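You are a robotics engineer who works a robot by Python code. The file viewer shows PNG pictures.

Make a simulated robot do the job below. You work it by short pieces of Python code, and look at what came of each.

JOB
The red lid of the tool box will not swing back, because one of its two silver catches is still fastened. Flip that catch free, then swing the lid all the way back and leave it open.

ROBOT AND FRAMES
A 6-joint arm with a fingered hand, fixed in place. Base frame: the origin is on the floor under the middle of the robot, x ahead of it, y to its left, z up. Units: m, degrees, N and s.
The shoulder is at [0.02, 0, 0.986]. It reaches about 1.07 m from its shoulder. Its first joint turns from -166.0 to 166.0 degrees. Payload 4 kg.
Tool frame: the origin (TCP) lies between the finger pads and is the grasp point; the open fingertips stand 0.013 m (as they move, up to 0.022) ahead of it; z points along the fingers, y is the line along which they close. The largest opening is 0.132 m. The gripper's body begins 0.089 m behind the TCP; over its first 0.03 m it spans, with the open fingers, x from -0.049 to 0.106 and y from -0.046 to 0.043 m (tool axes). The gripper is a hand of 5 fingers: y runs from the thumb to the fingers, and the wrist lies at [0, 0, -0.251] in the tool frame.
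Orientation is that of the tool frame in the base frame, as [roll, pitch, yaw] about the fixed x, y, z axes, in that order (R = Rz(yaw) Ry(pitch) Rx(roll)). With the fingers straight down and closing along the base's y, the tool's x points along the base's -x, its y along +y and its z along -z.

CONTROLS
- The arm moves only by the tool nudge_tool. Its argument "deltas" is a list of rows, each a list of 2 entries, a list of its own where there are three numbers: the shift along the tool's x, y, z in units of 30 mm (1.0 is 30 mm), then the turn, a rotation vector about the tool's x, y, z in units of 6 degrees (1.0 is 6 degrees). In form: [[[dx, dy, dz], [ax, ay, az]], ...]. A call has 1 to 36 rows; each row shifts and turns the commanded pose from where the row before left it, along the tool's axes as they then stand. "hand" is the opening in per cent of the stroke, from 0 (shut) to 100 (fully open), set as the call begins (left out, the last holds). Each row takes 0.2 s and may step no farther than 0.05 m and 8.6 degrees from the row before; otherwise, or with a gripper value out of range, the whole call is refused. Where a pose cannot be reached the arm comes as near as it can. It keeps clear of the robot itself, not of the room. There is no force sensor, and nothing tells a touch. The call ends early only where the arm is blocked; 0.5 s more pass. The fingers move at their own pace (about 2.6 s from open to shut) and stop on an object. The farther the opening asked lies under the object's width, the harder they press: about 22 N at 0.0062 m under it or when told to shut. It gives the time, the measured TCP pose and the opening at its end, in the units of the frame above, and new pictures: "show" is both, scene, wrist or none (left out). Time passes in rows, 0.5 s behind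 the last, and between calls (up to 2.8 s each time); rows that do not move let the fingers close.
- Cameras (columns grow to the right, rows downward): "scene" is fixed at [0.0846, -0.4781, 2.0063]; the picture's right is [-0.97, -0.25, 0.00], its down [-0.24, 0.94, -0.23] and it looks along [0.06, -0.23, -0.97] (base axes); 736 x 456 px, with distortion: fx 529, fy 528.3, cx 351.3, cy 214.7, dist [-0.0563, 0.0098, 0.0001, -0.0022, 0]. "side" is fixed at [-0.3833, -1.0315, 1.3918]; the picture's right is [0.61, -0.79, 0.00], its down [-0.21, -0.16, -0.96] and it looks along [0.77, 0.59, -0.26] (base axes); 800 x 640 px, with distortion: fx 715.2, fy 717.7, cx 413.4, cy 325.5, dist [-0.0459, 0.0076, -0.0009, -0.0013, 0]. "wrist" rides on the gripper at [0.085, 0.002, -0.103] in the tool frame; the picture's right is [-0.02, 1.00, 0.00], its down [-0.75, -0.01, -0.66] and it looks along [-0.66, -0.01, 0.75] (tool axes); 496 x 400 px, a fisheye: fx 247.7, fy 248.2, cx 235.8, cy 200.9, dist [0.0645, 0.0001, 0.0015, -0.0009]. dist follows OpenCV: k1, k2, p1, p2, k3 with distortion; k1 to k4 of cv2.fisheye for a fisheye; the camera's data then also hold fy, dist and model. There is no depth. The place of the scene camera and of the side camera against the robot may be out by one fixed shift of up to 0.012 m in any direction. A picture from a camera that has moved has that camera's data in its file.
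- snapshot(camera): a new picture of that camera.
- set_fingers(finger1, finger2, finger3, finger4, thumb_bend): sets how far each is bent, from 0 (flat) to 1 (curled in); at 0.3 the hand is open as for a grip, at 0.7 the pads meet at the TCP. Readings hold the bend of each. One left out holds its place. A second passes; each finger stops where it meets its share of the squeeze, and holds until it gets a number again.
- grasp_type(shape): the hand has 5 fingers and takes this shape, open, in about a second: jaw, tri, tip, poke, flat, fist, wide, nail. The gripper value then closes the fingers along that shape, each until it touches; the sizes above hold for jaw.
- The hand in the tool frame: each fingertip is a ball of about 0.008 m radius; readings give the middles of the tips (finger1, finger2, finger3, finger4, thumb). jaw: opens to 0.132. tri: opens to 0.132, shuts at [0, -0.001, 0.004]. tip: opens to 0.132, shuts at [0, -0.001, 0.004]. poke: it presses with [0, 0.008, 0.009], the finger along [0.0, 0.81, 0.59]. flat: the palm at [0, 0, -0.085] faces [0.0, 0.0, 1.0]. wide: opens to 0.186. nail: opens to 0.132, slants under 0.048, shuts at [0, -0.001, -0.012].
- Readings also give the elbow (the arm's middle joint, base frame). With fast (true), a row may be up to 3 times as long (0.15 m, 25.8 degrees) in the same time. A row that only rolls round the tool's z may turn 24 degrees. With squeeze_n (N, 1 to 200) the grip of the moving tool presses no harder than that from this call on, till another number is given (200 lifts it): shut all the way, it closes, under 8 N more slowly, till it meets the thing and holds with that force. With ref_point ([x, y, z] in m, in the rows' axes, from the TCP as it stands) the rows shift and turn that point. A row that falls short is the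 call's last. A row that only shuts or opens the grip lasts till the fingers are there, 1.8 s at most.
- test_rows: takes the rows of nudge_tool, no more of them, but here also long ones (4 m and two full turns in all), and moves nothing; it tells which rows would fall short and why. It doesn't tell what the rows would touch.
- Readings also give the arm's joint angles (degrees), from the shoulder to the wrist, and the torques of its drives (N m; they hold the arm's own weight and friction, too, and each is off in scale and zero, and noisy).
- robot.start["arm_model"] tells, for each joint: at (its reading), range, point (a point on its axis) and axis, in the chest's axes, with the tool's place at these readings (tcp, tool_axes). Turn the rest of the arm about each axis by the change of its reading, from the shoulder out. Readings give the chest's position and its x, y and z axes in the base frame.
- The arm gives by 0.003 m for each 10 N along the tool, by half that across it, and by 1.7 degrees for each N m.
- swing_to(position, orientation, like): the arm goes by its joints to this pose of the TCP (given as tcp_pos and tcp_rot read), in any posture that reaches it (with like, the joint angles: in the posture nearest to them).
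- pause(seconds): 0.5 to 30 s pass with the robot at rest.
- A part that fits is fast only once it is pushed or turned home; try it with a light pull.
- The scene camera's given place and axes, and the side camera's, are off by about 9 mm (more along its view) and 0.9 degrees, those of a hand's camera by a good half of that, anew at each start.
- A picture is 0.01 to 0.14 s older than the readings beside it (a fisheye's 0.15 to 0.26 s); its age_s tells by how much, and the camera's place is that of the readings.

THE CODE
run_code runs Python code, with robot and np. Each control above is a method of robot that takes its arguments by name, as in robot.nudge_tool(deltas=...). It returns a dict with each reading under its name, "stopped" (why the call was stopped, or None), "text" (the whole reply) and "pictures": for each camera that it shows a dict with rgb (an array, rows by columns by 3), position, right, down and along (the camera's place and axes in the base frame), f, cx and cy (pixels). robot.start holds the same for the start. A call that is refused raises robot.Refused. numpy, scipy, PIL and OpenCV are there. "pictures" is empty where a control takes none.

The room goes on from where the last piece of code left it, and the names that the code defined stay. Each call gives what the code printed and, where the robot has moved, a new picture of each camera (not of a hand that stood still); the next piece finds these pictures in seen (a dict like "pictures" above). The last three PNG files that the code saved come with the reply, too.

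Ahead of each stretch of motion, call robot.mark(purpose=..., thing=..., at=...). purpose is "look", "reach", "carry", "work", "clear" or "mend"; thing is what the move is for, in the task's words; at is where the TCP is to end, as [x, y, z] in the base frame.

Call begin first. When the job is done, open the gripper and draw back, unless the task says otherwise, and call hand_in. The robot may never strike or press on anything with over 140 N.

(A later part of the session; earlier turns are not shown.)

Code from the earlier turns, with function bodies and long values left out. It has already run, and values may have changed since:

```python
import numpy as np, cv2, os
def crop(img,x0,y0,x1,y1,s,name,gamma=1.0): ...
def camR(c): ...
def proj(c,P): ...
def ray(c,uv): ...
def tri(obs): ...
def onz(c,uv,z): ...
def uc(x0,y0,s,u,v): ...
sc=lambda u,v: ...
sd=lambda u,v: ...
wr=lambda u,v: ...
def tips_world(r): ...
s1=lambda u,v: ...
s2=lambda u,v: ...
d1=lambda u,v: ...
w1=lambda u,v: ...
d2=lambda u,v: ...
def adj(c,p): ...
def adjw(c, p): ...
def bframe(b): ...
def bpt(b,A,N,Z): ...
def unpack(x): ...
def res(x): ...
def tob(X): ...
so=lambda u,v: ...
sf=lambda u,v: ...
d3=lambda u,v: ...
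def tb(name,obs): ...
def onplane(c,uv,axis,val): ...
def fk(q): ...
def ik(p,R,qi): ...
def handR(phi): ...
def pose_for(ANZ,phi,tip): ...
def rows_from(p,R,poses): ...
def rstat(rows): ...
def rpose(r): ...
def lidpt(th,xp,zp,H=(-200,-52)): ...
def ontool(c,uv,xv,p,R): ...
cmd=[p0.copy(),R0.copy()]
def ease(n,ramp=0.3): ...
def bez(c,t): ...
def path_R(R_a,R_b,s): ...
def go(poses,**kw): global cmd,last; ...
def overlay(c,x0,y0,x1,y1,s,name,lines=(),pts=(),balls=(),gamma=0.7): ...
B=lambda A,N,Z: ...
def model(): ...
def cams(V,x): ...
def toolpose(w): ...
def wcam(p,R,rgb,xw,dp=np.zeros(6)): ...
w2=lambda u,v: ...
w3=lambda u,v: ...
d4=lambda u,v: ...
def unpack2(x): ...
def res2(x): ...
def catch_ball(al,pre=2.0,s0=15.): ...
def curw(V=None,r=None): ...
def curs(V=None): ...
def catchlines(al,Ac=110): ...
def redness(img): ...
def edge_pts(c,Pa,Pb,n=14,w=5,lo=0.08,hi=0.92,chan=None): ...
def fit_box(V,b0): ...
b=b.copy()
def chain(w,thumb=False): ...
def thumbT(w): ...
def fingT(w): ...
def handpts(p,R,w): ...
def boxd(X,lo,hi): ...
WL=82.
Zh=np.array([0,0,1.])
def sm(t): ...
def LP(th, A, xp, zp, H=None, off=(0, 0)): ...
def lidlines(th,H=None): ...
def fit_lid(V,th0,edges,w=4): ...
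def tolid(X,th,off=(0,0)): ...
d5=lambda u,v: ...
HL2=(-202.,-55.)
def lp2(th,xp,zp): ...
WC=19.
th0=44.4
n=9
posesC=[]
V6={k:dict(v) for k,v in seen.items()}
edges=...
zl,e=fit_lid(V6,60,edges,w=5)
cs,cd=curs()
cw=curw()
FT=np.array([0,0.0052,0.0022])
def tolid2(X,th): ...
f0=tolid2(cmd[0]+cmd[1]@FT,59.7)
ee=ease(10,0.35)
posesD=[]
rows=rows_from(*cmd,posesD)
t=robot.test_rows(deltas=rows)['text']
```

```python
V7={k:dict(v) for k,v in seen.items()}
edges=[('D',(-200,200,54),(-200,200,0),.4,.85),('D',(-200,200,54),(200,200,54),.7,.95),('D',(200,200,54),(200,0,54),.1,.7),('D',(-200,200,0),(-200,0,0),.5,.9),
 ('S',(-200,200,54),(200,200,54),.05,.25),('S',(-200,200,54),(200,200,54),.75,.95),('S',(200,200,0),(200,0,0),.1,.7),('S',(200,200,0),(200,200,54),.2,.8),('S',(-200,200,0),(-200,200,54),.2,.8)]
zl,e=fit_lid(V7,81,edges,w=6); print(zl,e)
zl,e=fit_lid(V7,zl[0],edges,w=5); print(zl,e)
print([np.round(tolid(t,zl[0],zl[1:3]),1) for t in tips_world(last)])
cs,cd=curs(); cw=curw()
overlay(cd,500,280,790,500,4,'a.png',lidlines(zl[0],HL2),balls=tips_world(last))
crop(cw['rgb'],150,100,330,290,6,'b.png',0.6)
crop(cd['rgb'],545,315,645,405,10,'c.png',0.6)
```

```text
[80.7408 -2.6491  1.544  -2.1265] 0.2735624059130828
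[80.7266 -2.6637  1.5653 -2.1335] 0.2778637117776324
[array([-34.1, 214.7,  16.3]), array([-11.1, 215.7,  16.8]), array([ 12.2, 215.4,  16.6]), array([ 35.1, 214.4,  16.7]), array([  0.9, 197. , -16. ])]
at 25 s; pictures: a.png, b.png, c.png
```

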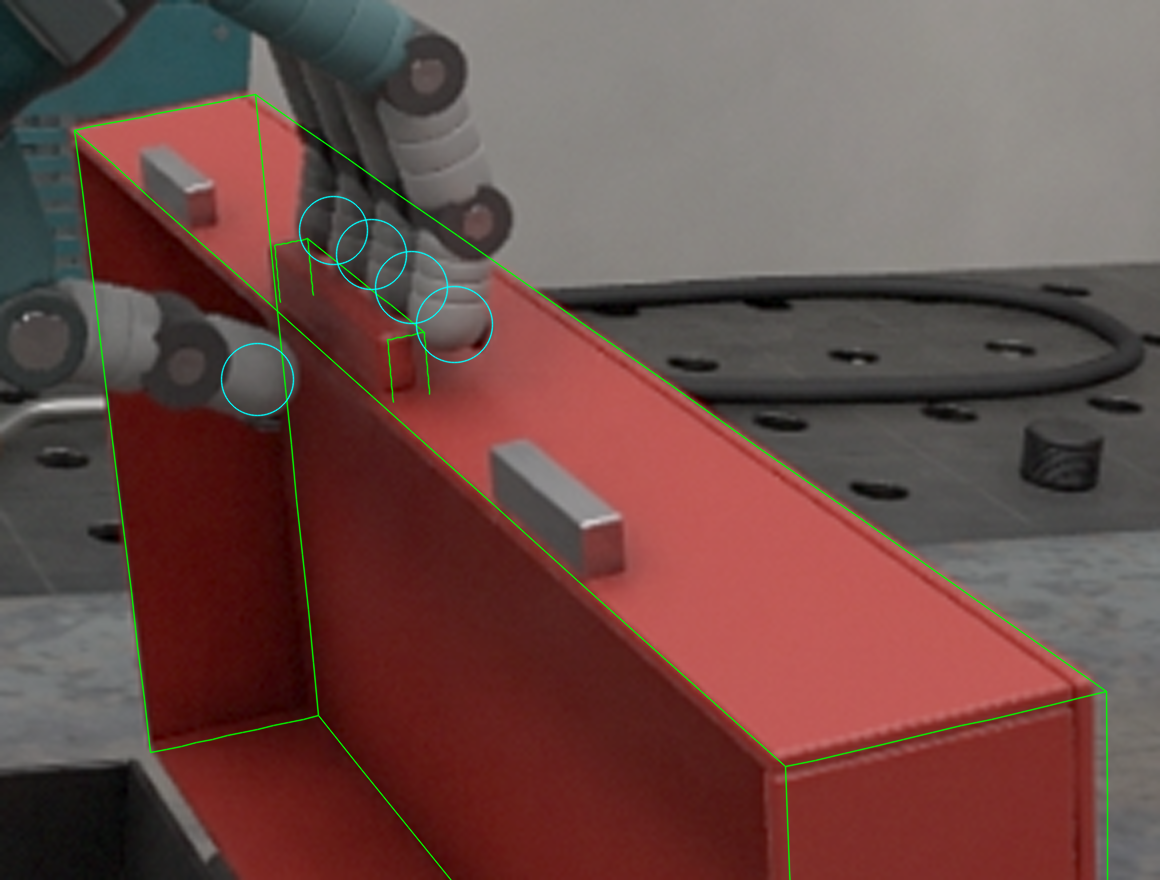

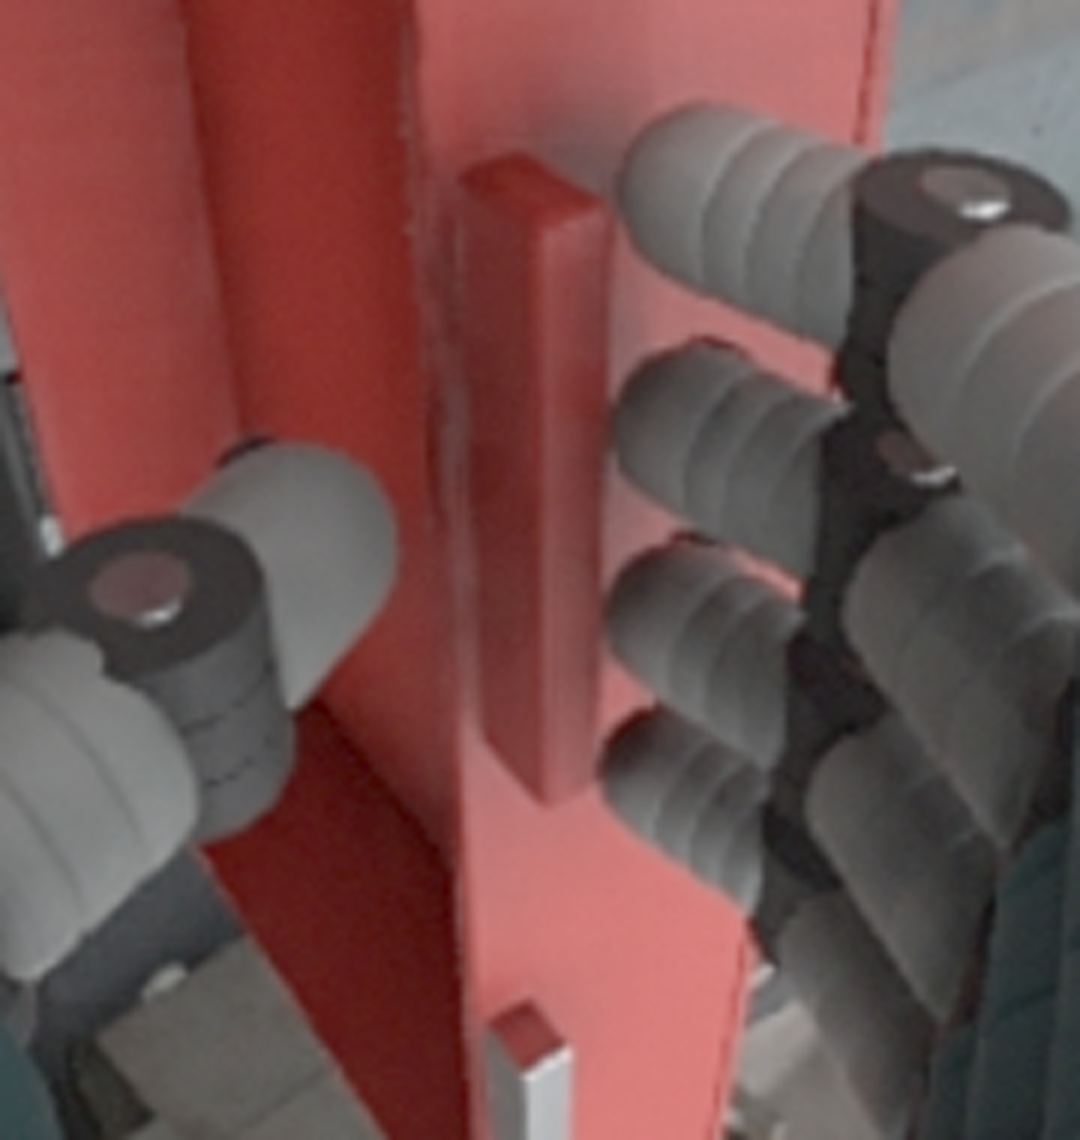

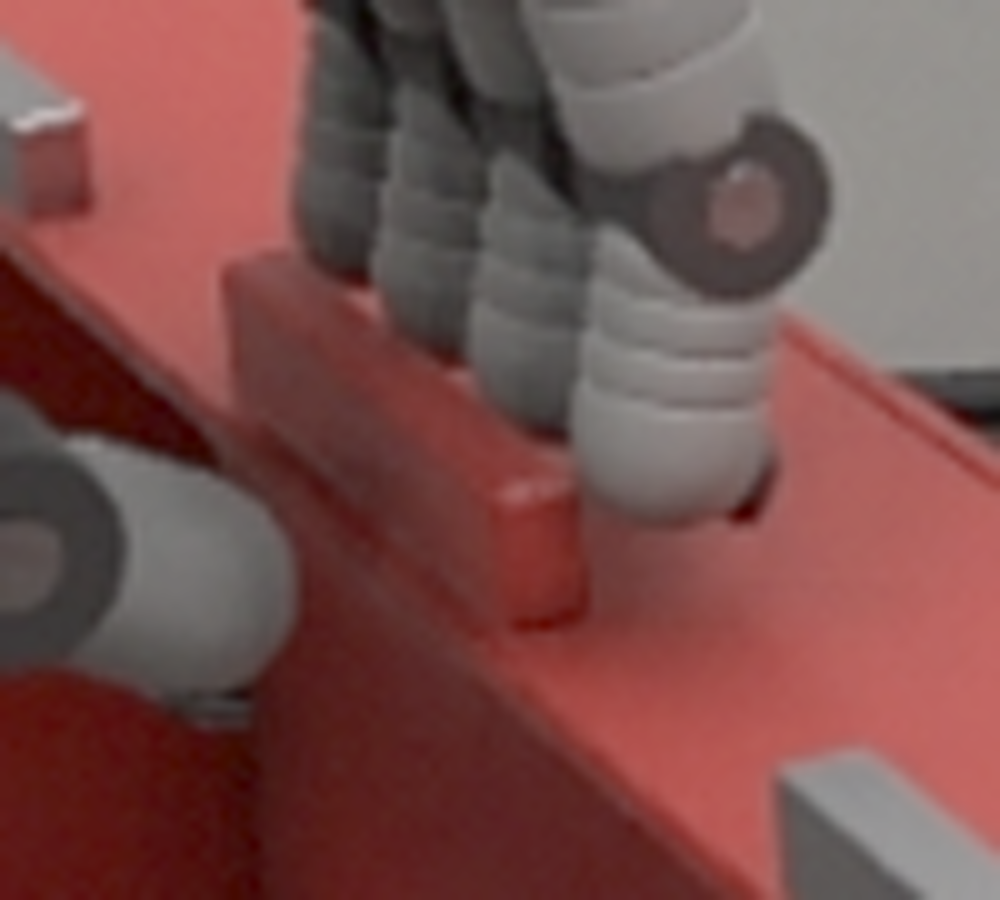

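```python
d6=lambda u,v: uc(545,315,10,u,v)
def side2lid(uv,A,th):
    c=curs()[1]; o,a,n=bframe(b); v=ray(c,uv); t=(A/1000-(c['position']-o)@a)/(v@a); return np.round(tolid2(c['position']+t*v,th),1)
TH=80.7
print('ball f4',side2lid(d6(671,428),35.3,TH))
for A in (33,31): print('lip',[side2lid(d6(*p),A,TH) for p in ((490,490),(575,478),(585,612),(510,628))])
print('lip far',side2lid(d6(222,268),-37,TH),side2lid(d6(295,255),-37,TH))
FT=np.array([0,0.0176,0.005])
print('cmd finger',tolid2(cmd[0]+cmd[1]@FT,TH))
# hand camera: lip corners against the fingertips
w4=lambda u,v: uc(150,100,6,u,v)
def w2lid(uv,A,th):
    c=curw(); o,a,n=bframe(b); v=ray(c,uv); t=(A/1000-(c['position']-o)@a)/(v@a); return np.round(tolid2(c['position']+t*v,th),1)
for uv,duv in (((462,178),(238,410)),((540,228),(222,268)),((605,200),(295,255)),((545,805),(490,490)),((597,790),(575,478))):
    X,e=tri([(curw(),w4(*uv)),(curs()[1],d6(*duv))]); print(np.round(tolid2(X,TH),1),e)
X,e=tri([(curw(),w4(660,778)),(curs()[1],d6(671,428))]); print('f4',np.round(tolid2(X,TH),1),e)
q=np.array(last['joint angles'])
for th in (85,90,95,100,105,110,115,120,125):
    print(th,[(phi,round(ik(*pose_for((0,*lp2(th,208.5,16.5)),phi,FT),q)[0][3])) for phi in (20,24,28,32,36,40,44)])
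```

```text
ball f4 [ 35.3 218.   15.7]
lip [array([ 33. , 214.9,   0.6]), array([ 33. , 214.4,   7.9]), array([ 33. , 202.5,   7.8]), array([ 33. , 202.5,   1.2])]
lip [array([ 31. , 214.1,   1.3]), array([ 31. , 213.6,   8.7]), array([ 31. , 201.6,   8.5]), array([ 31. , 201.6,   1.9])]
lip far [-37.  213.1   1.9] [-37.  212.9   8.9]
cmd finger [ -0.     215.8687  16.8401]
[-34.3 200.6   1.9] [array([-1.8, -0. ]), array([ 0.8, -0.6])]
[-35.2 213.9   1.5] [array([-0.6, -0. ]), array([ 0.2, -0.2])]
[-35.5 213.5   8.4] [array([0., 0.]), array([-0.,  0.])]
[ 31.2 214.4   1.4] [array([-0.5, -0. ]), array([ 0.3, -0.2])]
[ 33.  214.6   8.1] [array([-0.4, -0. ]), array([ 0.2, -0.2])]
f4 [ 33.8 217.   15.9] [array([0.8, 0.1]), array([-0.4,  0.5])]
85 [(20, 72), (24, 69), (28, 65), (32, 61), (36, 56), (40, 49), (44, 40)]
90 [(20, 68), (24, 65), (28, 61), (32, 57), (36, 51), (40, 43), (44, 26)]
95 [(20, 65), (24, 61), (28, 57), (32, 52), (36, 45), (40, 34), (44, 24)]
100 [(20, 61), (24, 58), (28, 53), (32, 47), (36, 39), (40, 23), (44, 23)]
105 [(20, 58), (24, 54), (28, 49), (32, 42), (36, 30), (40, 22), (44, 22)]
110 [(20, 54), (24, 50), (28, 44), (32, 36), (36, 20), (40, 21), (44, 21)]
115 [(20, 50), (24, 46), (28, 39), (32, 28), (36, 19), (40, 20), (44, 20)]
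120 [(20, 47), (24, 42), (28, 34), (32, 18), (36, 19), (40, 19), (44, 19)]
125 [(20, 43), (24, 37), (28, 27), (32, 17), (36, 18), (40, 18), (44, 18)]
at 25 s; pictures: none, as the robot has not moved
```

```python
f0=tolid2(cmd[0]+cmd[1]@FT,80.7)
n=13; ee=ease(n,0.35); posesE=[]
for i,s in enumerate(ee):
    th=80.7+20.3*s**1.15; phi=47-15*s; xp=f0[1]+(210.2-f0[1])*sm((i+1)/3.5)
    posesE.append(pose_for((0,*lp2(th,xp,f0[2])),phi,FT))
    print(round(th,1),round(phi,1),np.round(tolid2(posesE[-1][0]+posesE[-1][1]@thumbT(19),th),1),round(ik(*posesE[-1],np.array(last['joint angles']))[0][3]))
rows=rows_from(*cmd,posesE); print(rstat(rows))
t=robot.test_rows(deltas=rows)['text']; print(t); assert t.startswith('every row')
robot.mark(purpose='work',thing='the red lid',at=posesE[-1][0].tolist())
r=go(posesE)
print([np.round(tolid2(t,101),1) for t in tips_world(last)])
```

```text
80.9 46.7 [ -0.  195.6 -15. ] 33
81.6 46.0 [  0.  192.4 -14.5] 37
82.9 44.8 [ -0.  189.2 -13.6] 40
84.7 43.4 [ -0.  187.2 -12.3] 41
86.7 41.8 [  0.  185.4 -10.9] 43
88.8 40.3 [ -0.  183.7  -9.2] 43
90.9 38.7 [  0.  182.1  -7.5] 44
93.2 37.2 [  0.  180.6  -5.6] 45
95.4 35.6 [ -0.  179.1  -3.6] 45
97.6 34.2 [ -0.  177.9  -1.6] 45
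99.4 33.0 [  0.  177.    0.1] 45
100.6 32.3 [  0.  176.5   1.3] 46
101.0 32.0 [ -0.  176.3   1.7] 46
(13, array([1.5, 4. , 5.7, 6.8, 7.7, 8.1, 8.4, 8.6, 8.8, 8.4, 7. , 4.6, 1.6]), array([0.3, 0.8, 1.2, 1.4, 1.5, 1.5, 1.5, 1.5, 1.5, 1.4, 1.2, 0.8, 0.3]))
every row is in reach
fingertips at the last pose, as now bent (base frame): [[0.266, -0.825, 1.183], [0.25, -0.842, 1.183], [0.233, -0.859, 1.183], [0.218, -0.876, 1.183], [0.226, -0.835, 1.152]]
clock: 27.5
tcp_pos: [0.2319, -0.8416, 1.1716]
tcp_rot: [122.1, 0.0, 45.5]
width: 0.02
shape: jaw
bend: [0.64, 0.64, 0.64, 0.64, 0.64]
fingertips: [[0.0344, 0.0173, 0.0054], [0.0114, 0.0183, 0.0048], [-0.0119, 0.018, 0.005], [-0.0348, 0.0176, 0.0059], [-0.0007, -0.0193, 0.0022]]
joint angles: [89.9, 46.5, 0.0, 44.4, -45.1, 31.4, -0.7]
joint torques: [1.59, -31.29, -0.52, -6.42, -0.06, -0.74, -0.08]
elbow: [0.0206, -0.3579, 1.2649]
joints allow a turn about the tool's z of: [170.0, -170.0]
chest position: [0.0002, -0.0007, 0.9841]
chest axes: [[1.0, 0.0, 0.0], [0.0, 1.0, 0.0], [0.0, 0.0, 1.0]]
stopped None err mm (box axes) [ 1.5 -1.5  2.2] deg [ 0.1   0.2  -0.13]
tips in box [[ -33.  -261.6  151.6]
 [ -10.  -261.7  152.7]
 [  13.3 -261.8  152.4]
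 [  36.2 -262.4  151.6]
 [   2.2 -239.6  122.3]]
[array([-33. , 212.1,  18.1]), array([-10. , 213.3,  18. ]), array([ 13.3, 213. ,  18.1]), array([ 36.2, 212.3,  18.9]), array([  2.2, 179.2,   2. ])]
at 28 s; pictures: scene, wrist, side
```

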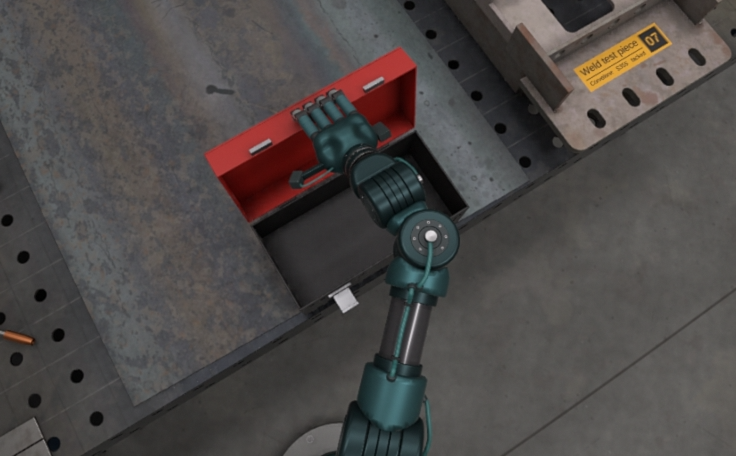

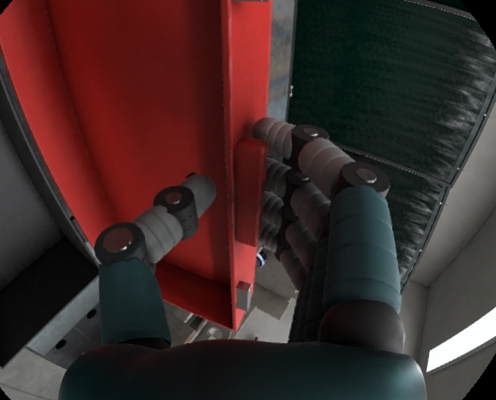

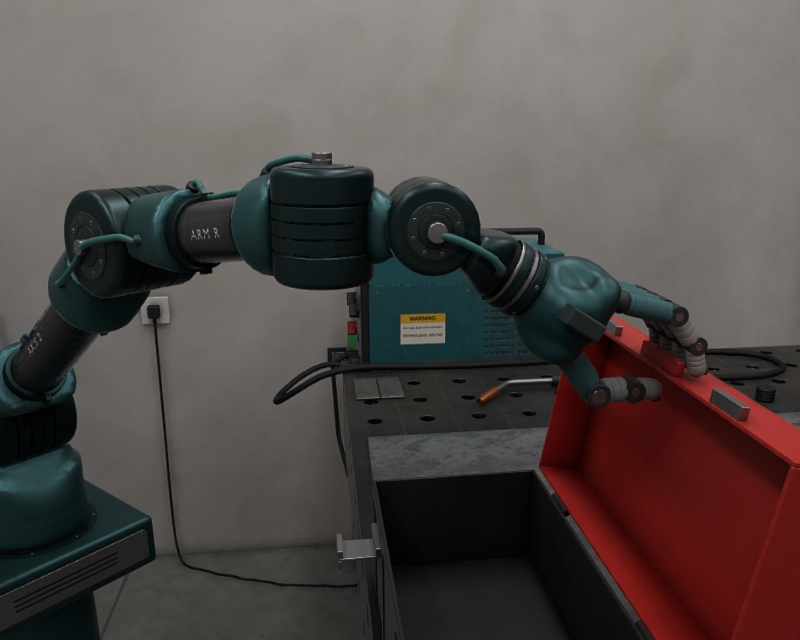

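```python
V8={k:dict(v) for k,v in seen.items()}
edges=[('D',(-200,200,0),(-200,0,0),.5,.9),('D',(-200,200,54),(200,200,54),.75,.85),
 ('S',(-200,200,54),(200,200,54),.05,.35),('S',(-200,200,54),(200,200,54),.7,.95),('S',(200,200,0),(200,0,0),.1,.8),('S',(200,200,0),(200,200,54),.2,.8),('S',(-200,200,0),(-200,200,54),.2,.8),('S',(-200,200,0),(-200,0,0),.1,.8)]
zl,e=fit_lid(V8,101,edges,w=5); print(zl,e)
print([np.round(tolid(t,zl[0],zl[1:3]),1) for t in tips_world(last)])
cs,cd=curs(); cw=curw()
overlay(cd,530,280,800,520,4,'a.png',lidlines(zl[0],HL2),balls=tips_world(last))
crop(cd['rgb'],625,305,725,405,10,'c.png',0.6)
crop(cd['rgb'],520,440,660,640,5,'b.png',0.45)
```

```text
[100.7229  -3.5969   1.4949  -1.6466] 0.21202801032725221
[array([-33. , 211.3,  19. ]), array([-10. , 212.5,  18.9]), array([ 13.3, 212.1,  19.1]), array([ 36.2, 211.4,  19.8]), array([  2.2, 178.4,   2.8])]
at 28 s; pictures: a.png, c.png, b.png
```

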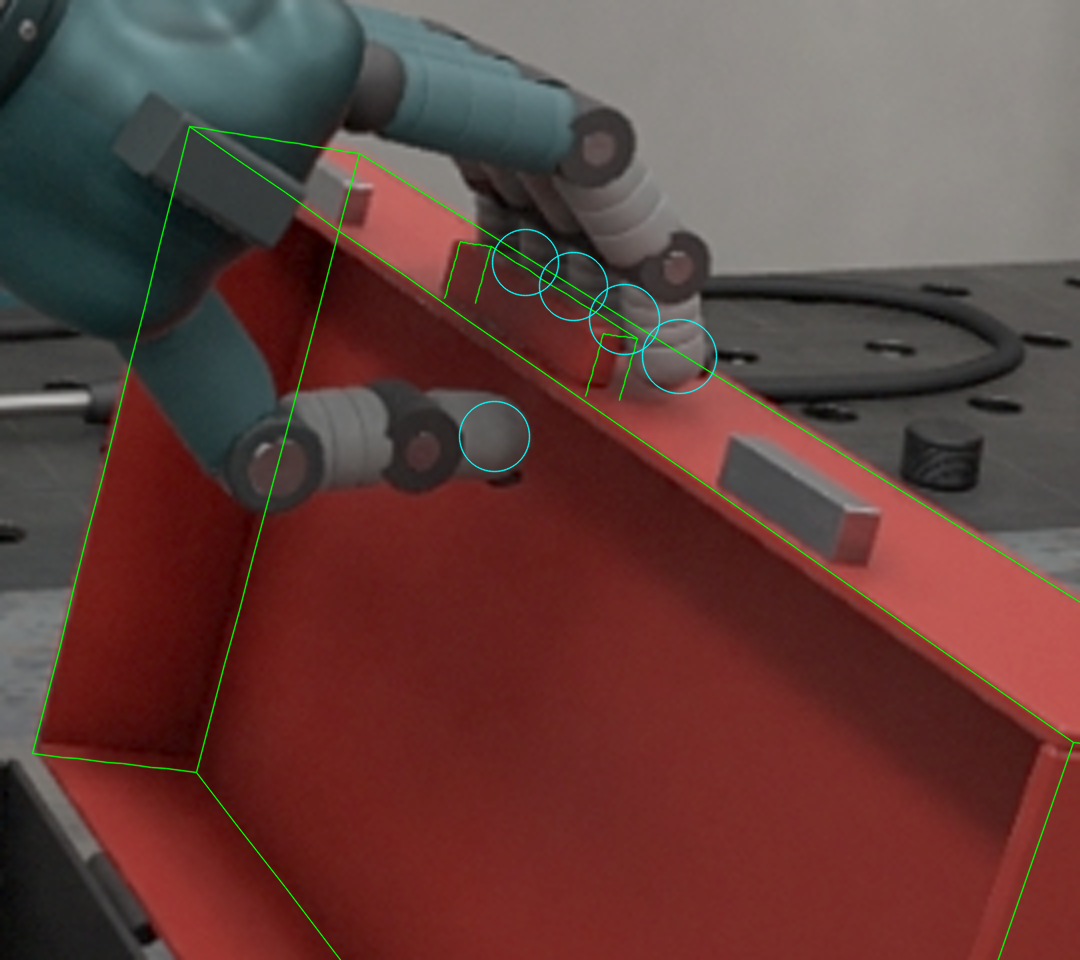

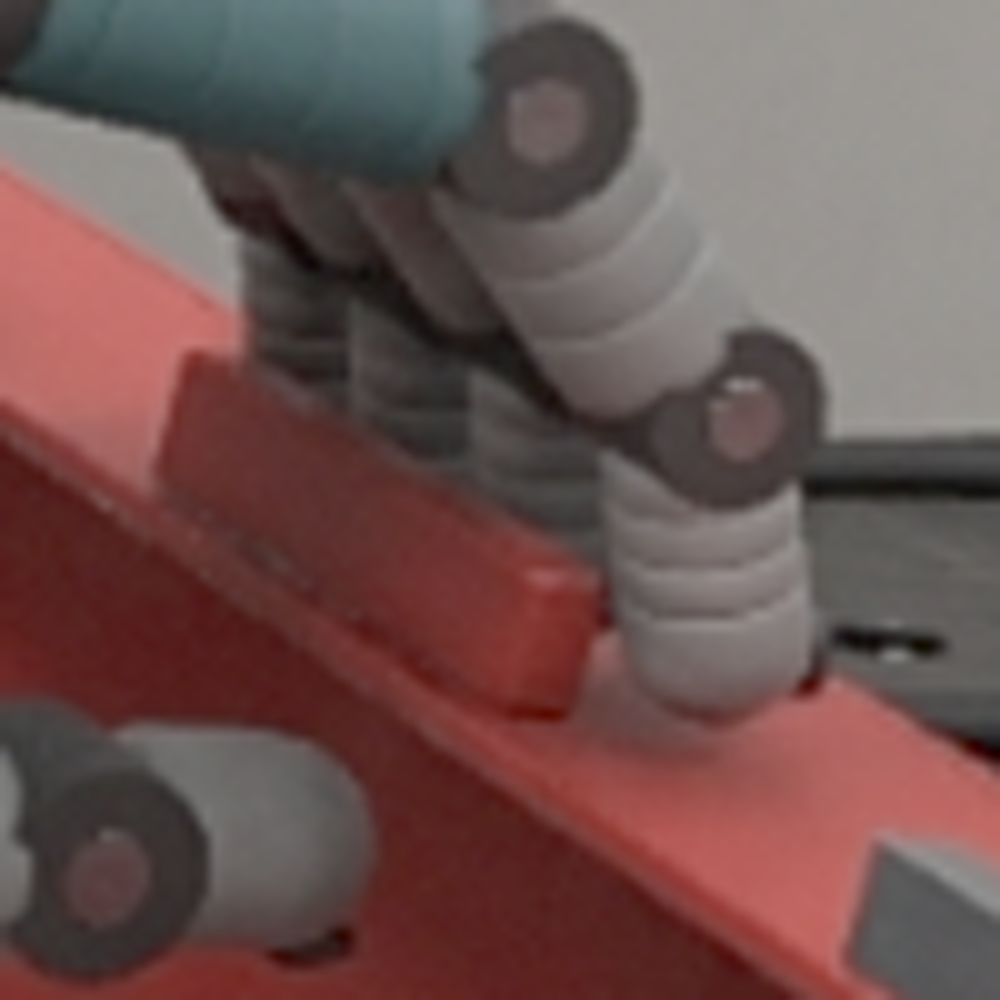

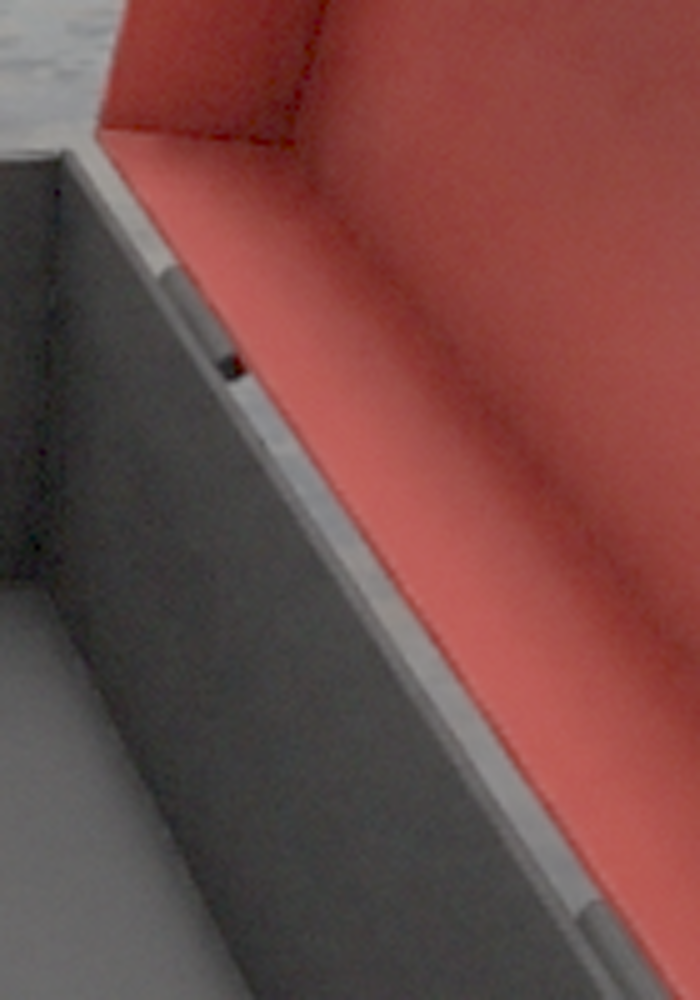

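```python
def lean(th_a,th_b,ph_a,ph_b,xa,xb,n):
    poses=[pose_for((0,*lp2(th_a+(th_b-th_a)*s,xa+(xb-xa)*s,f0[2])),ph_a+(ph_b-ph_a)*s,FT) for s in ease(n,0.4)]
    rows=rows_from(*cmd,poses); print(rstat(rows),ik(*poses[-1],np.array(last['joint angles'])))
    t=robot.test_rows(deltas=rows)['text']; assert t.startswith('every row'),t
    robot.mark(purpose='work',thing='the red lid',at=poses[-1][0].tolist())
    return go(poses)
r=lean(101,110,32,28.5,210.2,210.4,7)
```

```text
(7, array([1.9, 5.1, 6.8, 6.9, 6.8, 5.1, 1.9]), array([0.2, 0.5, 0.7, 0.7, 0.7, 0.5, 0.2])) (array([ 88.34  ,  49.4829,   0.    ,  42.5733, -42.8694,  26.9978,  -1.5919]), np.float64(4.0259507327335095e-13))
clock: 29.4
tcp_pos: [0.2538, -0.862, 1.1569]
tcp_rot: [118.9, 0.0, 45.4]
width: 0.0197
shape: jaw
bend: [0.64, 0.64, 0.64, 0.64, 0.64]
fingertips: [[0.0344, 0.0173, 0.0054], [0.0114, 0.0183, 0.0048], [-0.0119, 0.018, 0.005], [-0.0348, 0.0176, 0.0059], [-0.0007, -0.0193, 0.0022]]
joint angles: [88.3, 50.0, 0.0, 41.6, -43.2, 27.6, -1.2]
joint torques: [0.01, -31.3, -0.46, -6.42, 0.07, -0.89, -0.12]
elbow: [0.031, -0.3766, 1.2463]
joints allow a turn about the tool's z of: [170.0, -170.0]
chest position: [0.0002, -0.0007, 0.9841]
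chest axes: [[1.0, 0.0, 0.0], [0.0, 1.0, 0.0], [0.0, 0.0, 1.0]]
stopped None err mm (box axes) [ 0.5  0.8 -0.3] deg [ 0.4   0.12 -0.07]
tips in box [[ -33.9 -290.9  137.6]
 [ -10.9 -290.9  138.8]
 [  12.4 -291.   138.4]
 [  35.3 -291.6  137.6]
 [   1.2 -270.5  107.1]]
at 29 s; pictures: scene, wrist, side
```

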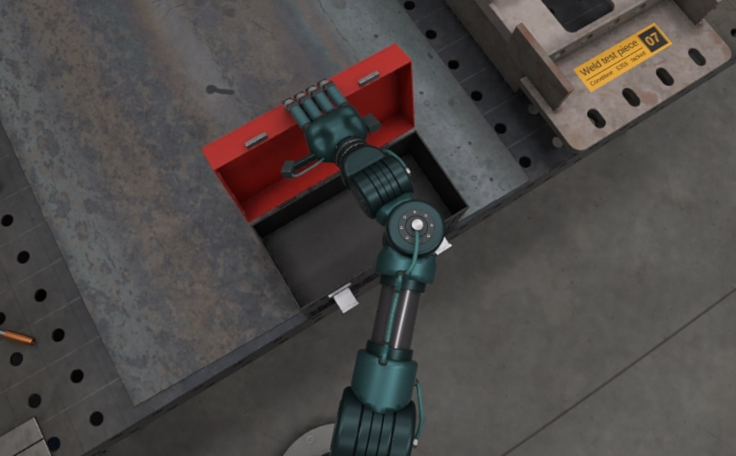

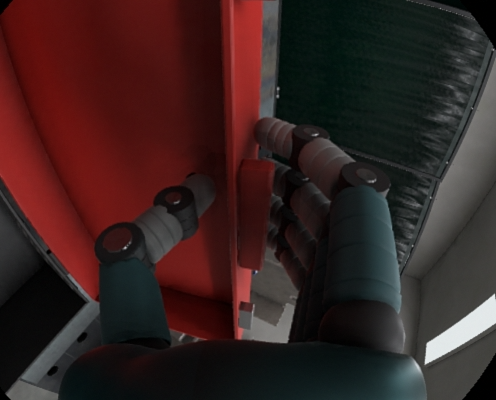

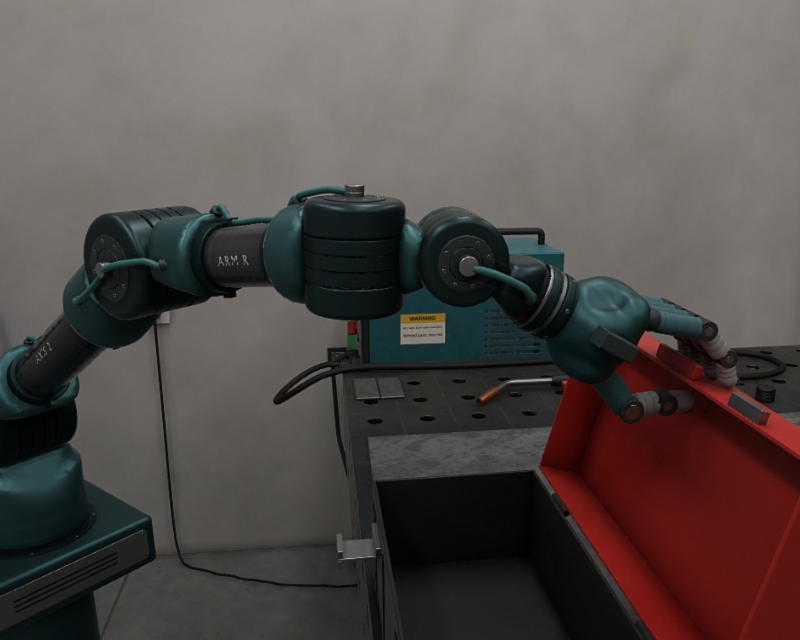

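```python
V9={k:dict(v) for k,v in seen.items()}
edges=[('D',(-200,200,0),(-200,0,0),.5,.9),('D',(-200,200,54),(200,200,54),.78,.86),
 ('S',(-200,200,54),(200,200,54),.05,.35),('S',(-200,200,54),(200,200,54),.7,.95),('S',(200,200,0),(200,0,0),.1,.8),('S',(200,200,0),(200,200,54),.2,.8),('S',(-200,200,0),(-200,200,54),.2,.8),('S',(-200,200,0),(-200,0,0),.1,.8)]
zl,e=fit_lid(V9,105.5,edges,w=5); print(zl,e)
zl,e=fit_lid(V9,zl[0],edges,w=4); print(zl,e)
print([np.round(tolid(t,zl[0],zl[1:3]),1) for t in tips_world(last)])
cs,cd=curs(); cw=curw()
overlay(cd,530,280,800,520,4,'a.png',lidlines(zl[0],HL2),balls=tips_world(last))
crop(cd['rgb'],645,310,755,425,9,'c.png',0.6)
crop(cw['rgb'],150,100,330,300,5,'b.png',0.6)
```

```text
[105.5738  -3.3905   0.6464  -1.4987] 0.1803652375668118
[105.5622  -3.3611   0.6831  -1.506 ] 0.18606441598050777
[array([-33.9, 207.4,  33.1]), array([-10.9, 208.5,  32.8]), array([ 12.4, 208.2,  33. ]), array([ 35.3, 207.6,  33.8]), array([  1.2, 172.6,  21.6])]
at 29 s; pictures: a.png, c.png, b.png
```

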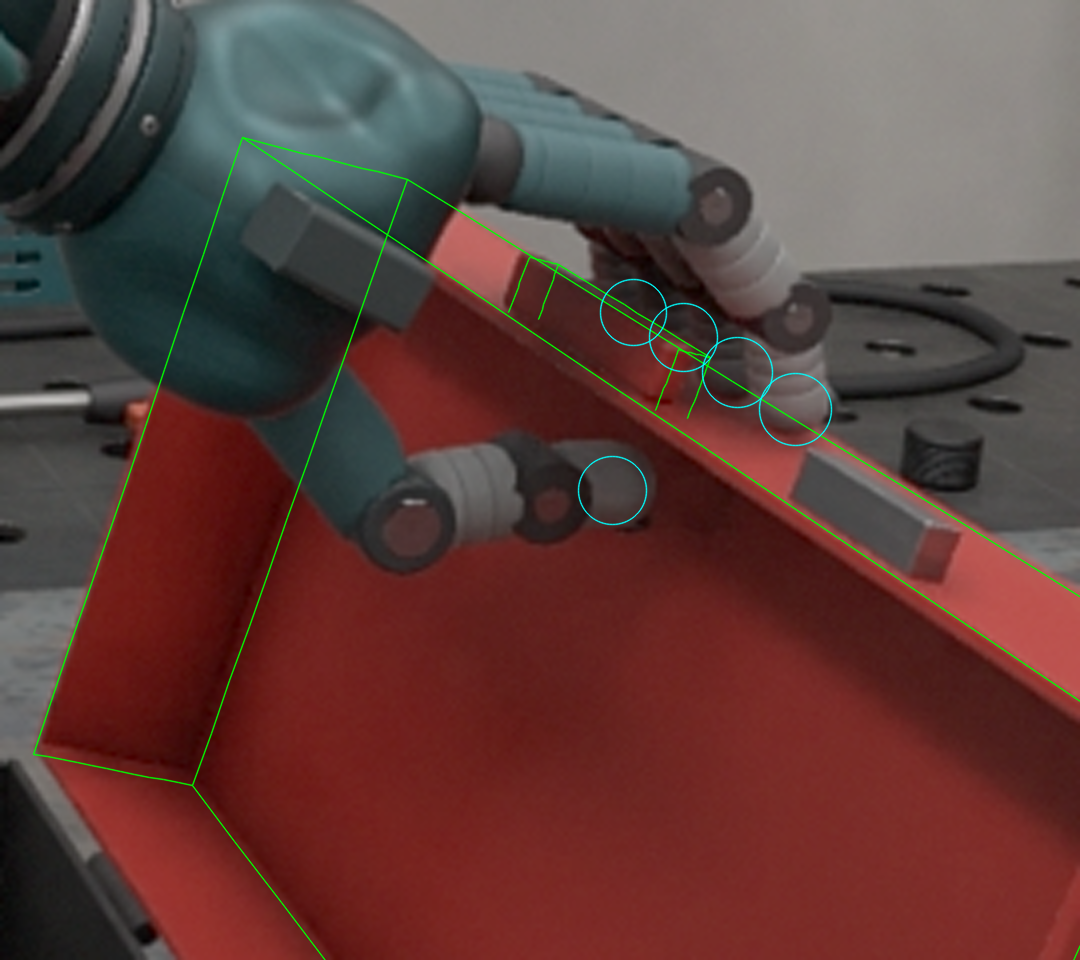

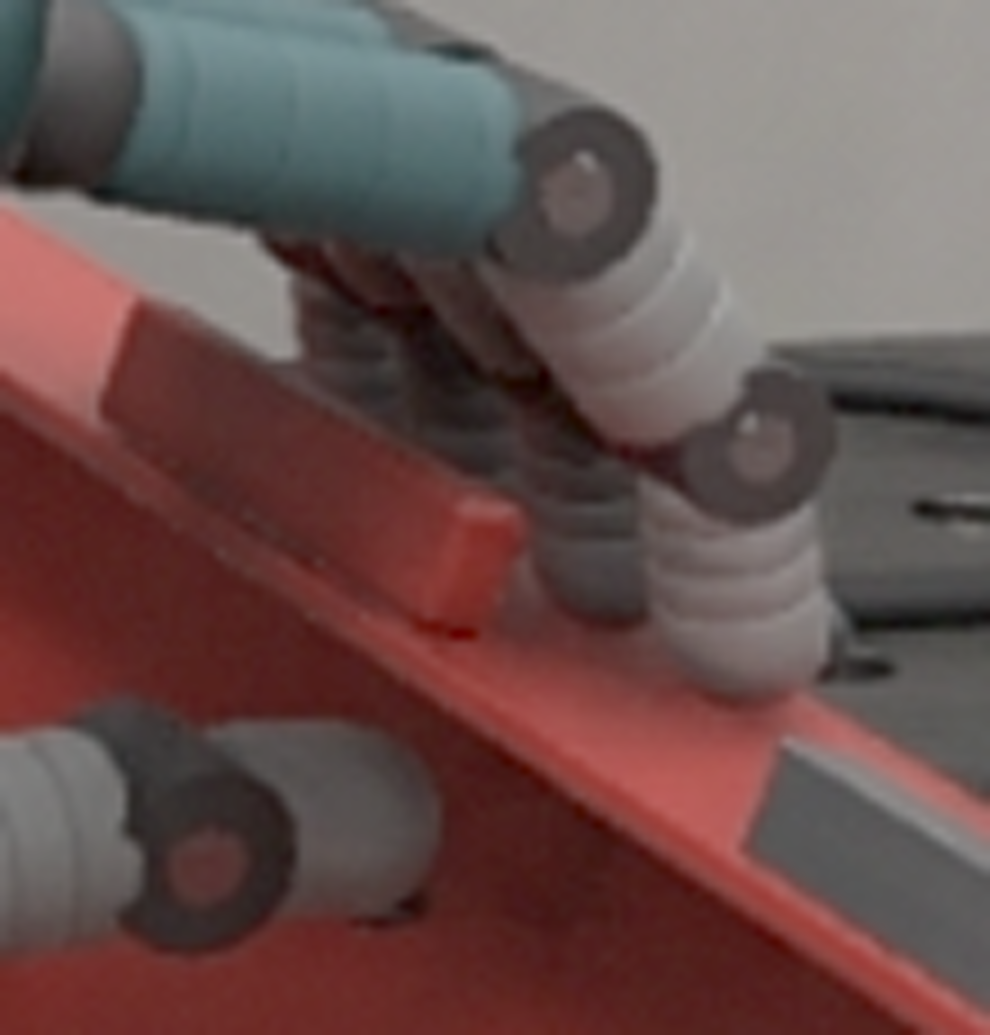

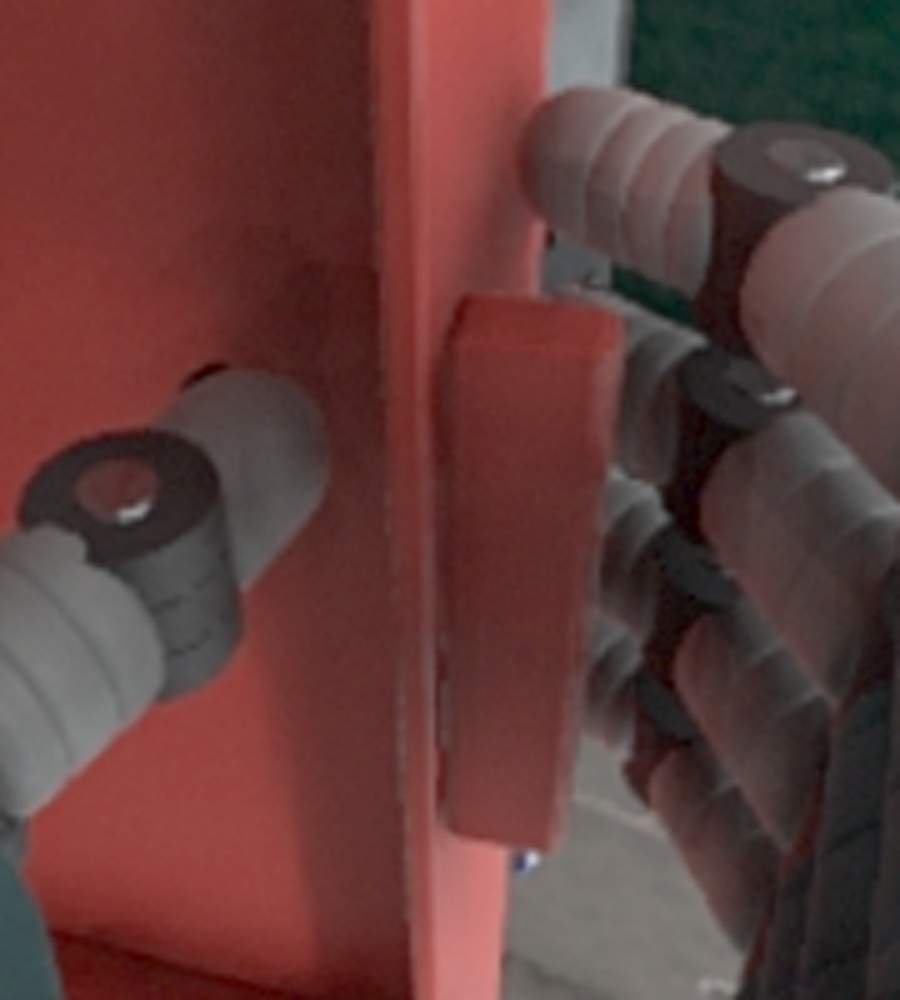

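```python
pc,Rc=cmd; o,a_,n_=bframe(b); t=np.radians(105.5)
xr=n_*np.cos(t)+Zh*np.sin(t)
pE=pc+0.19*n_+0.11*Zh
ctrl=[pc,pc+0.03*xr,pc+0.035*xr+0.04*n_,pE]
n=16; ss=ease(n,0.3)
posesF=[(bez(ctrl,s),Rc) for s in ss]
lidobst={'wall':((-200,195,0),(200,201,54)),'lip':((-36,200,1),(35,214.5,9)),'top':((-200,0,49),(200,200,54))}
ok=True
for lag in (-0.2,0.3):
    out=[]
    for i,(p,R) in enumerate(posesF):
        w=float(np.clip(19+50*(0.2*(i+1)-lag),19,132)); H=handpts(p,R,w)
        X=np.array([tolid(B(*h[:3]),zl[0],zl[1:3]) for h in H])
        out.append([round((boxd(X,*v)-H[:,3]).min()) for v in lidobst.values()])
    print(lag,out); ok&=np.array(out)[2:].min()>=3
rows=rows_from(*cmd,posesF); print(rstat(rows))
tt=robot.test_rows(deltas=rows)['text']; print(tt)
assert ok and tt.startswith('every row')
robot.mark(purpose='clear',thing='the red lid',at=pE.tolist())
r=go(posesF,hand=100)
```

```text
-0.2 [[10, 16, 15], [18, 21, 22], [25, 27, 24], [25, 31, 28], [26, 31, 34], [27, 32, 43], [31, 36, 54], [40, 45, 69], [53, 58, 87], [72, 75, 108], [92, 95, 133], [117, 116, 161], [145, 142, 189], [171, 166, 214], [189, 183, 231], [195, 189, 238]]
0.3 [[0, 9, 10], [6, 12, 14], [13, 17, 21], [13, 19, 25], [14, 19, 31], [15, 20, 40], [19, 24, 52], [29, 33, 66], [44, 47, 84], [63, 66, 106], [87, 89, 131], [116, 114, 160], [145, 142, 189], [171, 166, 214], [189, 183, 231], [195, 189, 238]]
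(16, array([ 1.2,  3.1,  4.5,  5.4,  6.7,  8.5, 10.9, 13.7, 17. , 20.6, 24.5, 28.6, 30.2, 27.1, 18.9,  6.8]), array([0., 0., 0., 0., 0., 0., 0., 0., 0., 0., 0., 0., 0., 0., 0., 0.]))
every row is in reach
fingertips at the last pose, as now bent (base frame): [[0.154, -0.714, 1.282], [0.138, -0.73, 1.282], [0.121, -0.747, 1.282], [0.105, -0.764, 1.282], [0.115, -0.725, 1.25]]
clock: 33.0
tcp_pos: [0.1196, -0.7316, 1.2719]
tcp_rot: [118.6, 0.0, 45.3]
width: 0.1319
shape: jaw
bend: [0.3, 0.3, 0.3, 0.3, 0.29]
fingertips: [[0.0353, 0.0739, 0.0042], [0.0122, 0.0747, 0.005], [-0.0116, 0.0745, 0.0048], [-0.0351, 0.074, 0.0043], [-0.0005, -0.0763, 0.0034]]
joint angles: [102.6, 28.7, 0.0, 64.0, -56.7, 27.2, -2.5]
joint torques: [0.34, -23.84, -0.5, -6.82, -0.12, -1.02, 0.0]
elbow: [-0.0363, -0.2481, 1.3642]
joints allow a turn about the tool's z of: [170.0, -170.0]
chest position: [0.0002, -0.0007, 0.9841]
chest axes: [[1.0, 0.0, 0.0], [0.0, 1.0, 0.0], [0.0, 0.0, 1.0]]
stopped None err mm (box axes) [ 2.4 -2.1  4.7] deg [ 0.1   0.03 -0.02]
tips in box [[ -33.  -129.8  302.9]
 [  -9.9 -130.9  303.3]
 [  13.9 -130.6  303.2]
 [  37.4 -130.   303. ]
 [   2.9  -57.2  171.5]]
at 33 s; pictures: scene, wrist, side
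```

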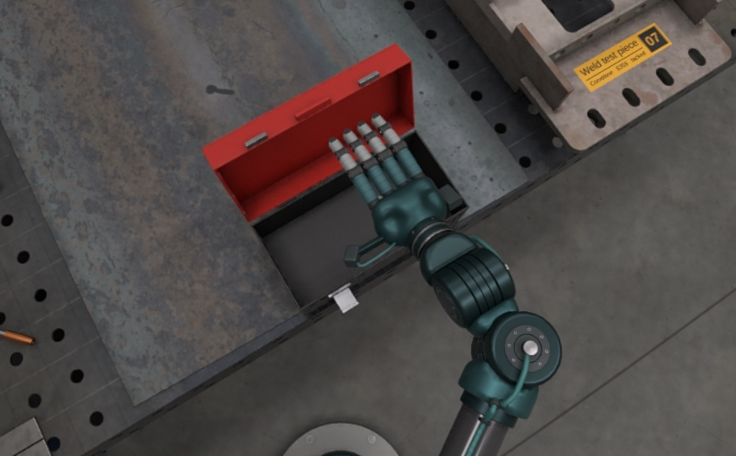

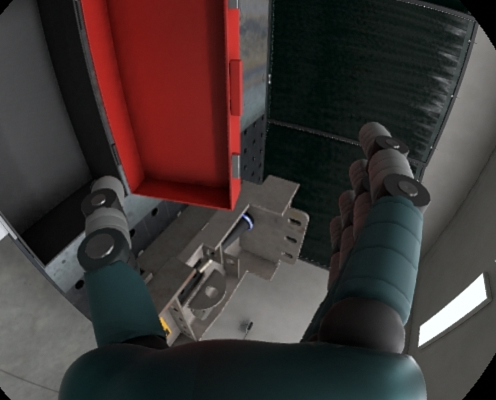

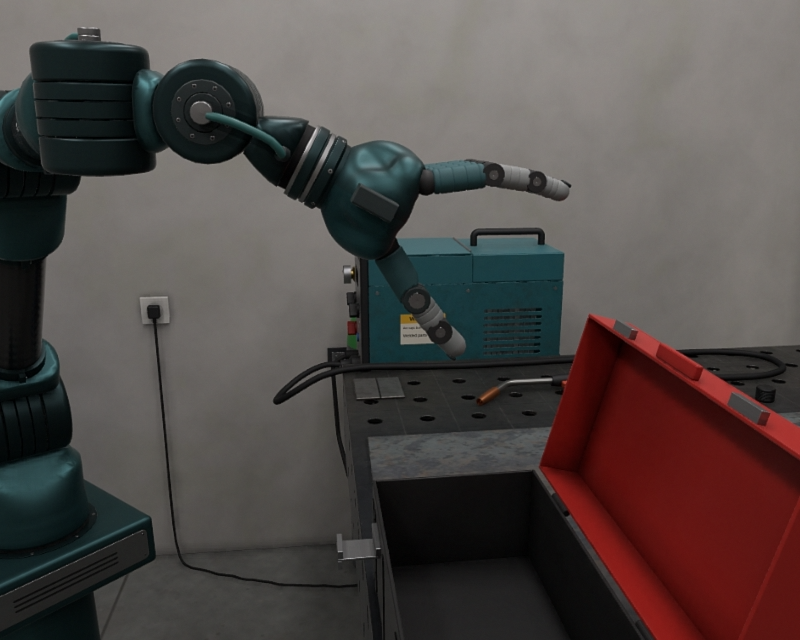

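```python
V10={k:dict(v) for k,v in seen.items()}
print(fit_lid(V10,105.5,edges,w=4))
cs,cd=curs()
overlay(cs,190,30,490,330,3,'a.png',lidlines(105.5,HL2)[:3]+[[B(-200,-200,-55),B(-200,0,-55),B(200,0,-55),B(200,-200,-55)]])
```

```text
(array([105.5975,  -3.414 ,   0.6039,  -1.4943]), np.float64(0.19509269892182649))
at 33 s; pictures: a.png
```

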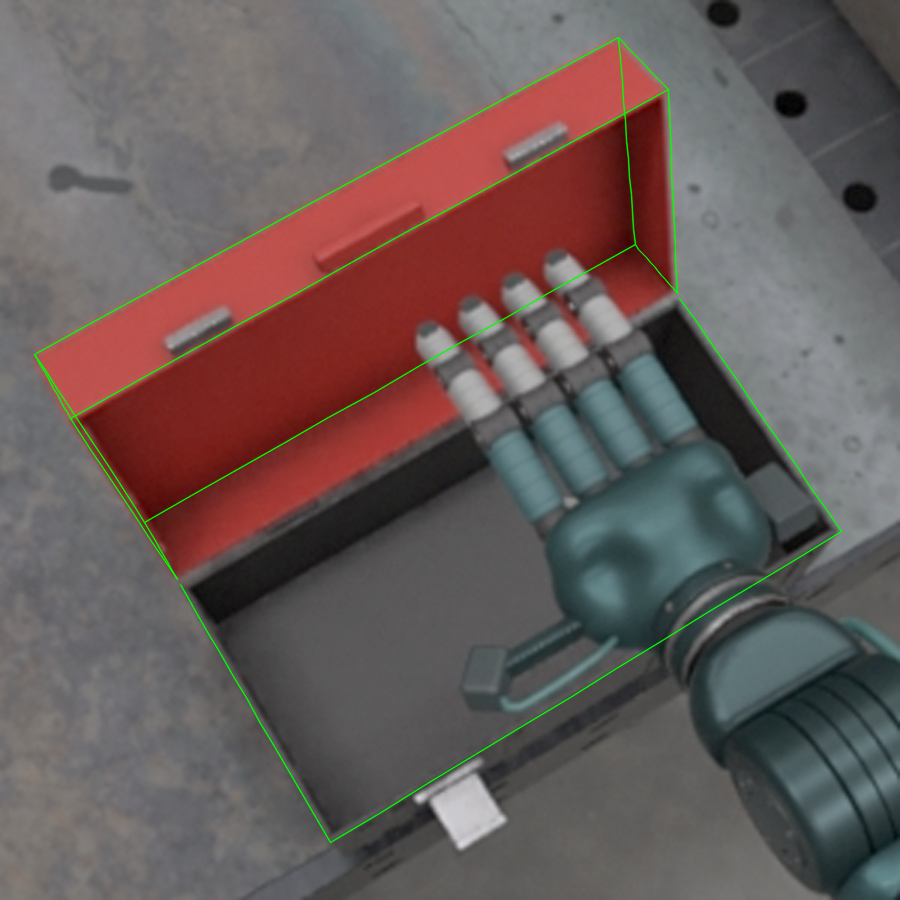

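Request:
hand_in()

```text
Handed in.
```

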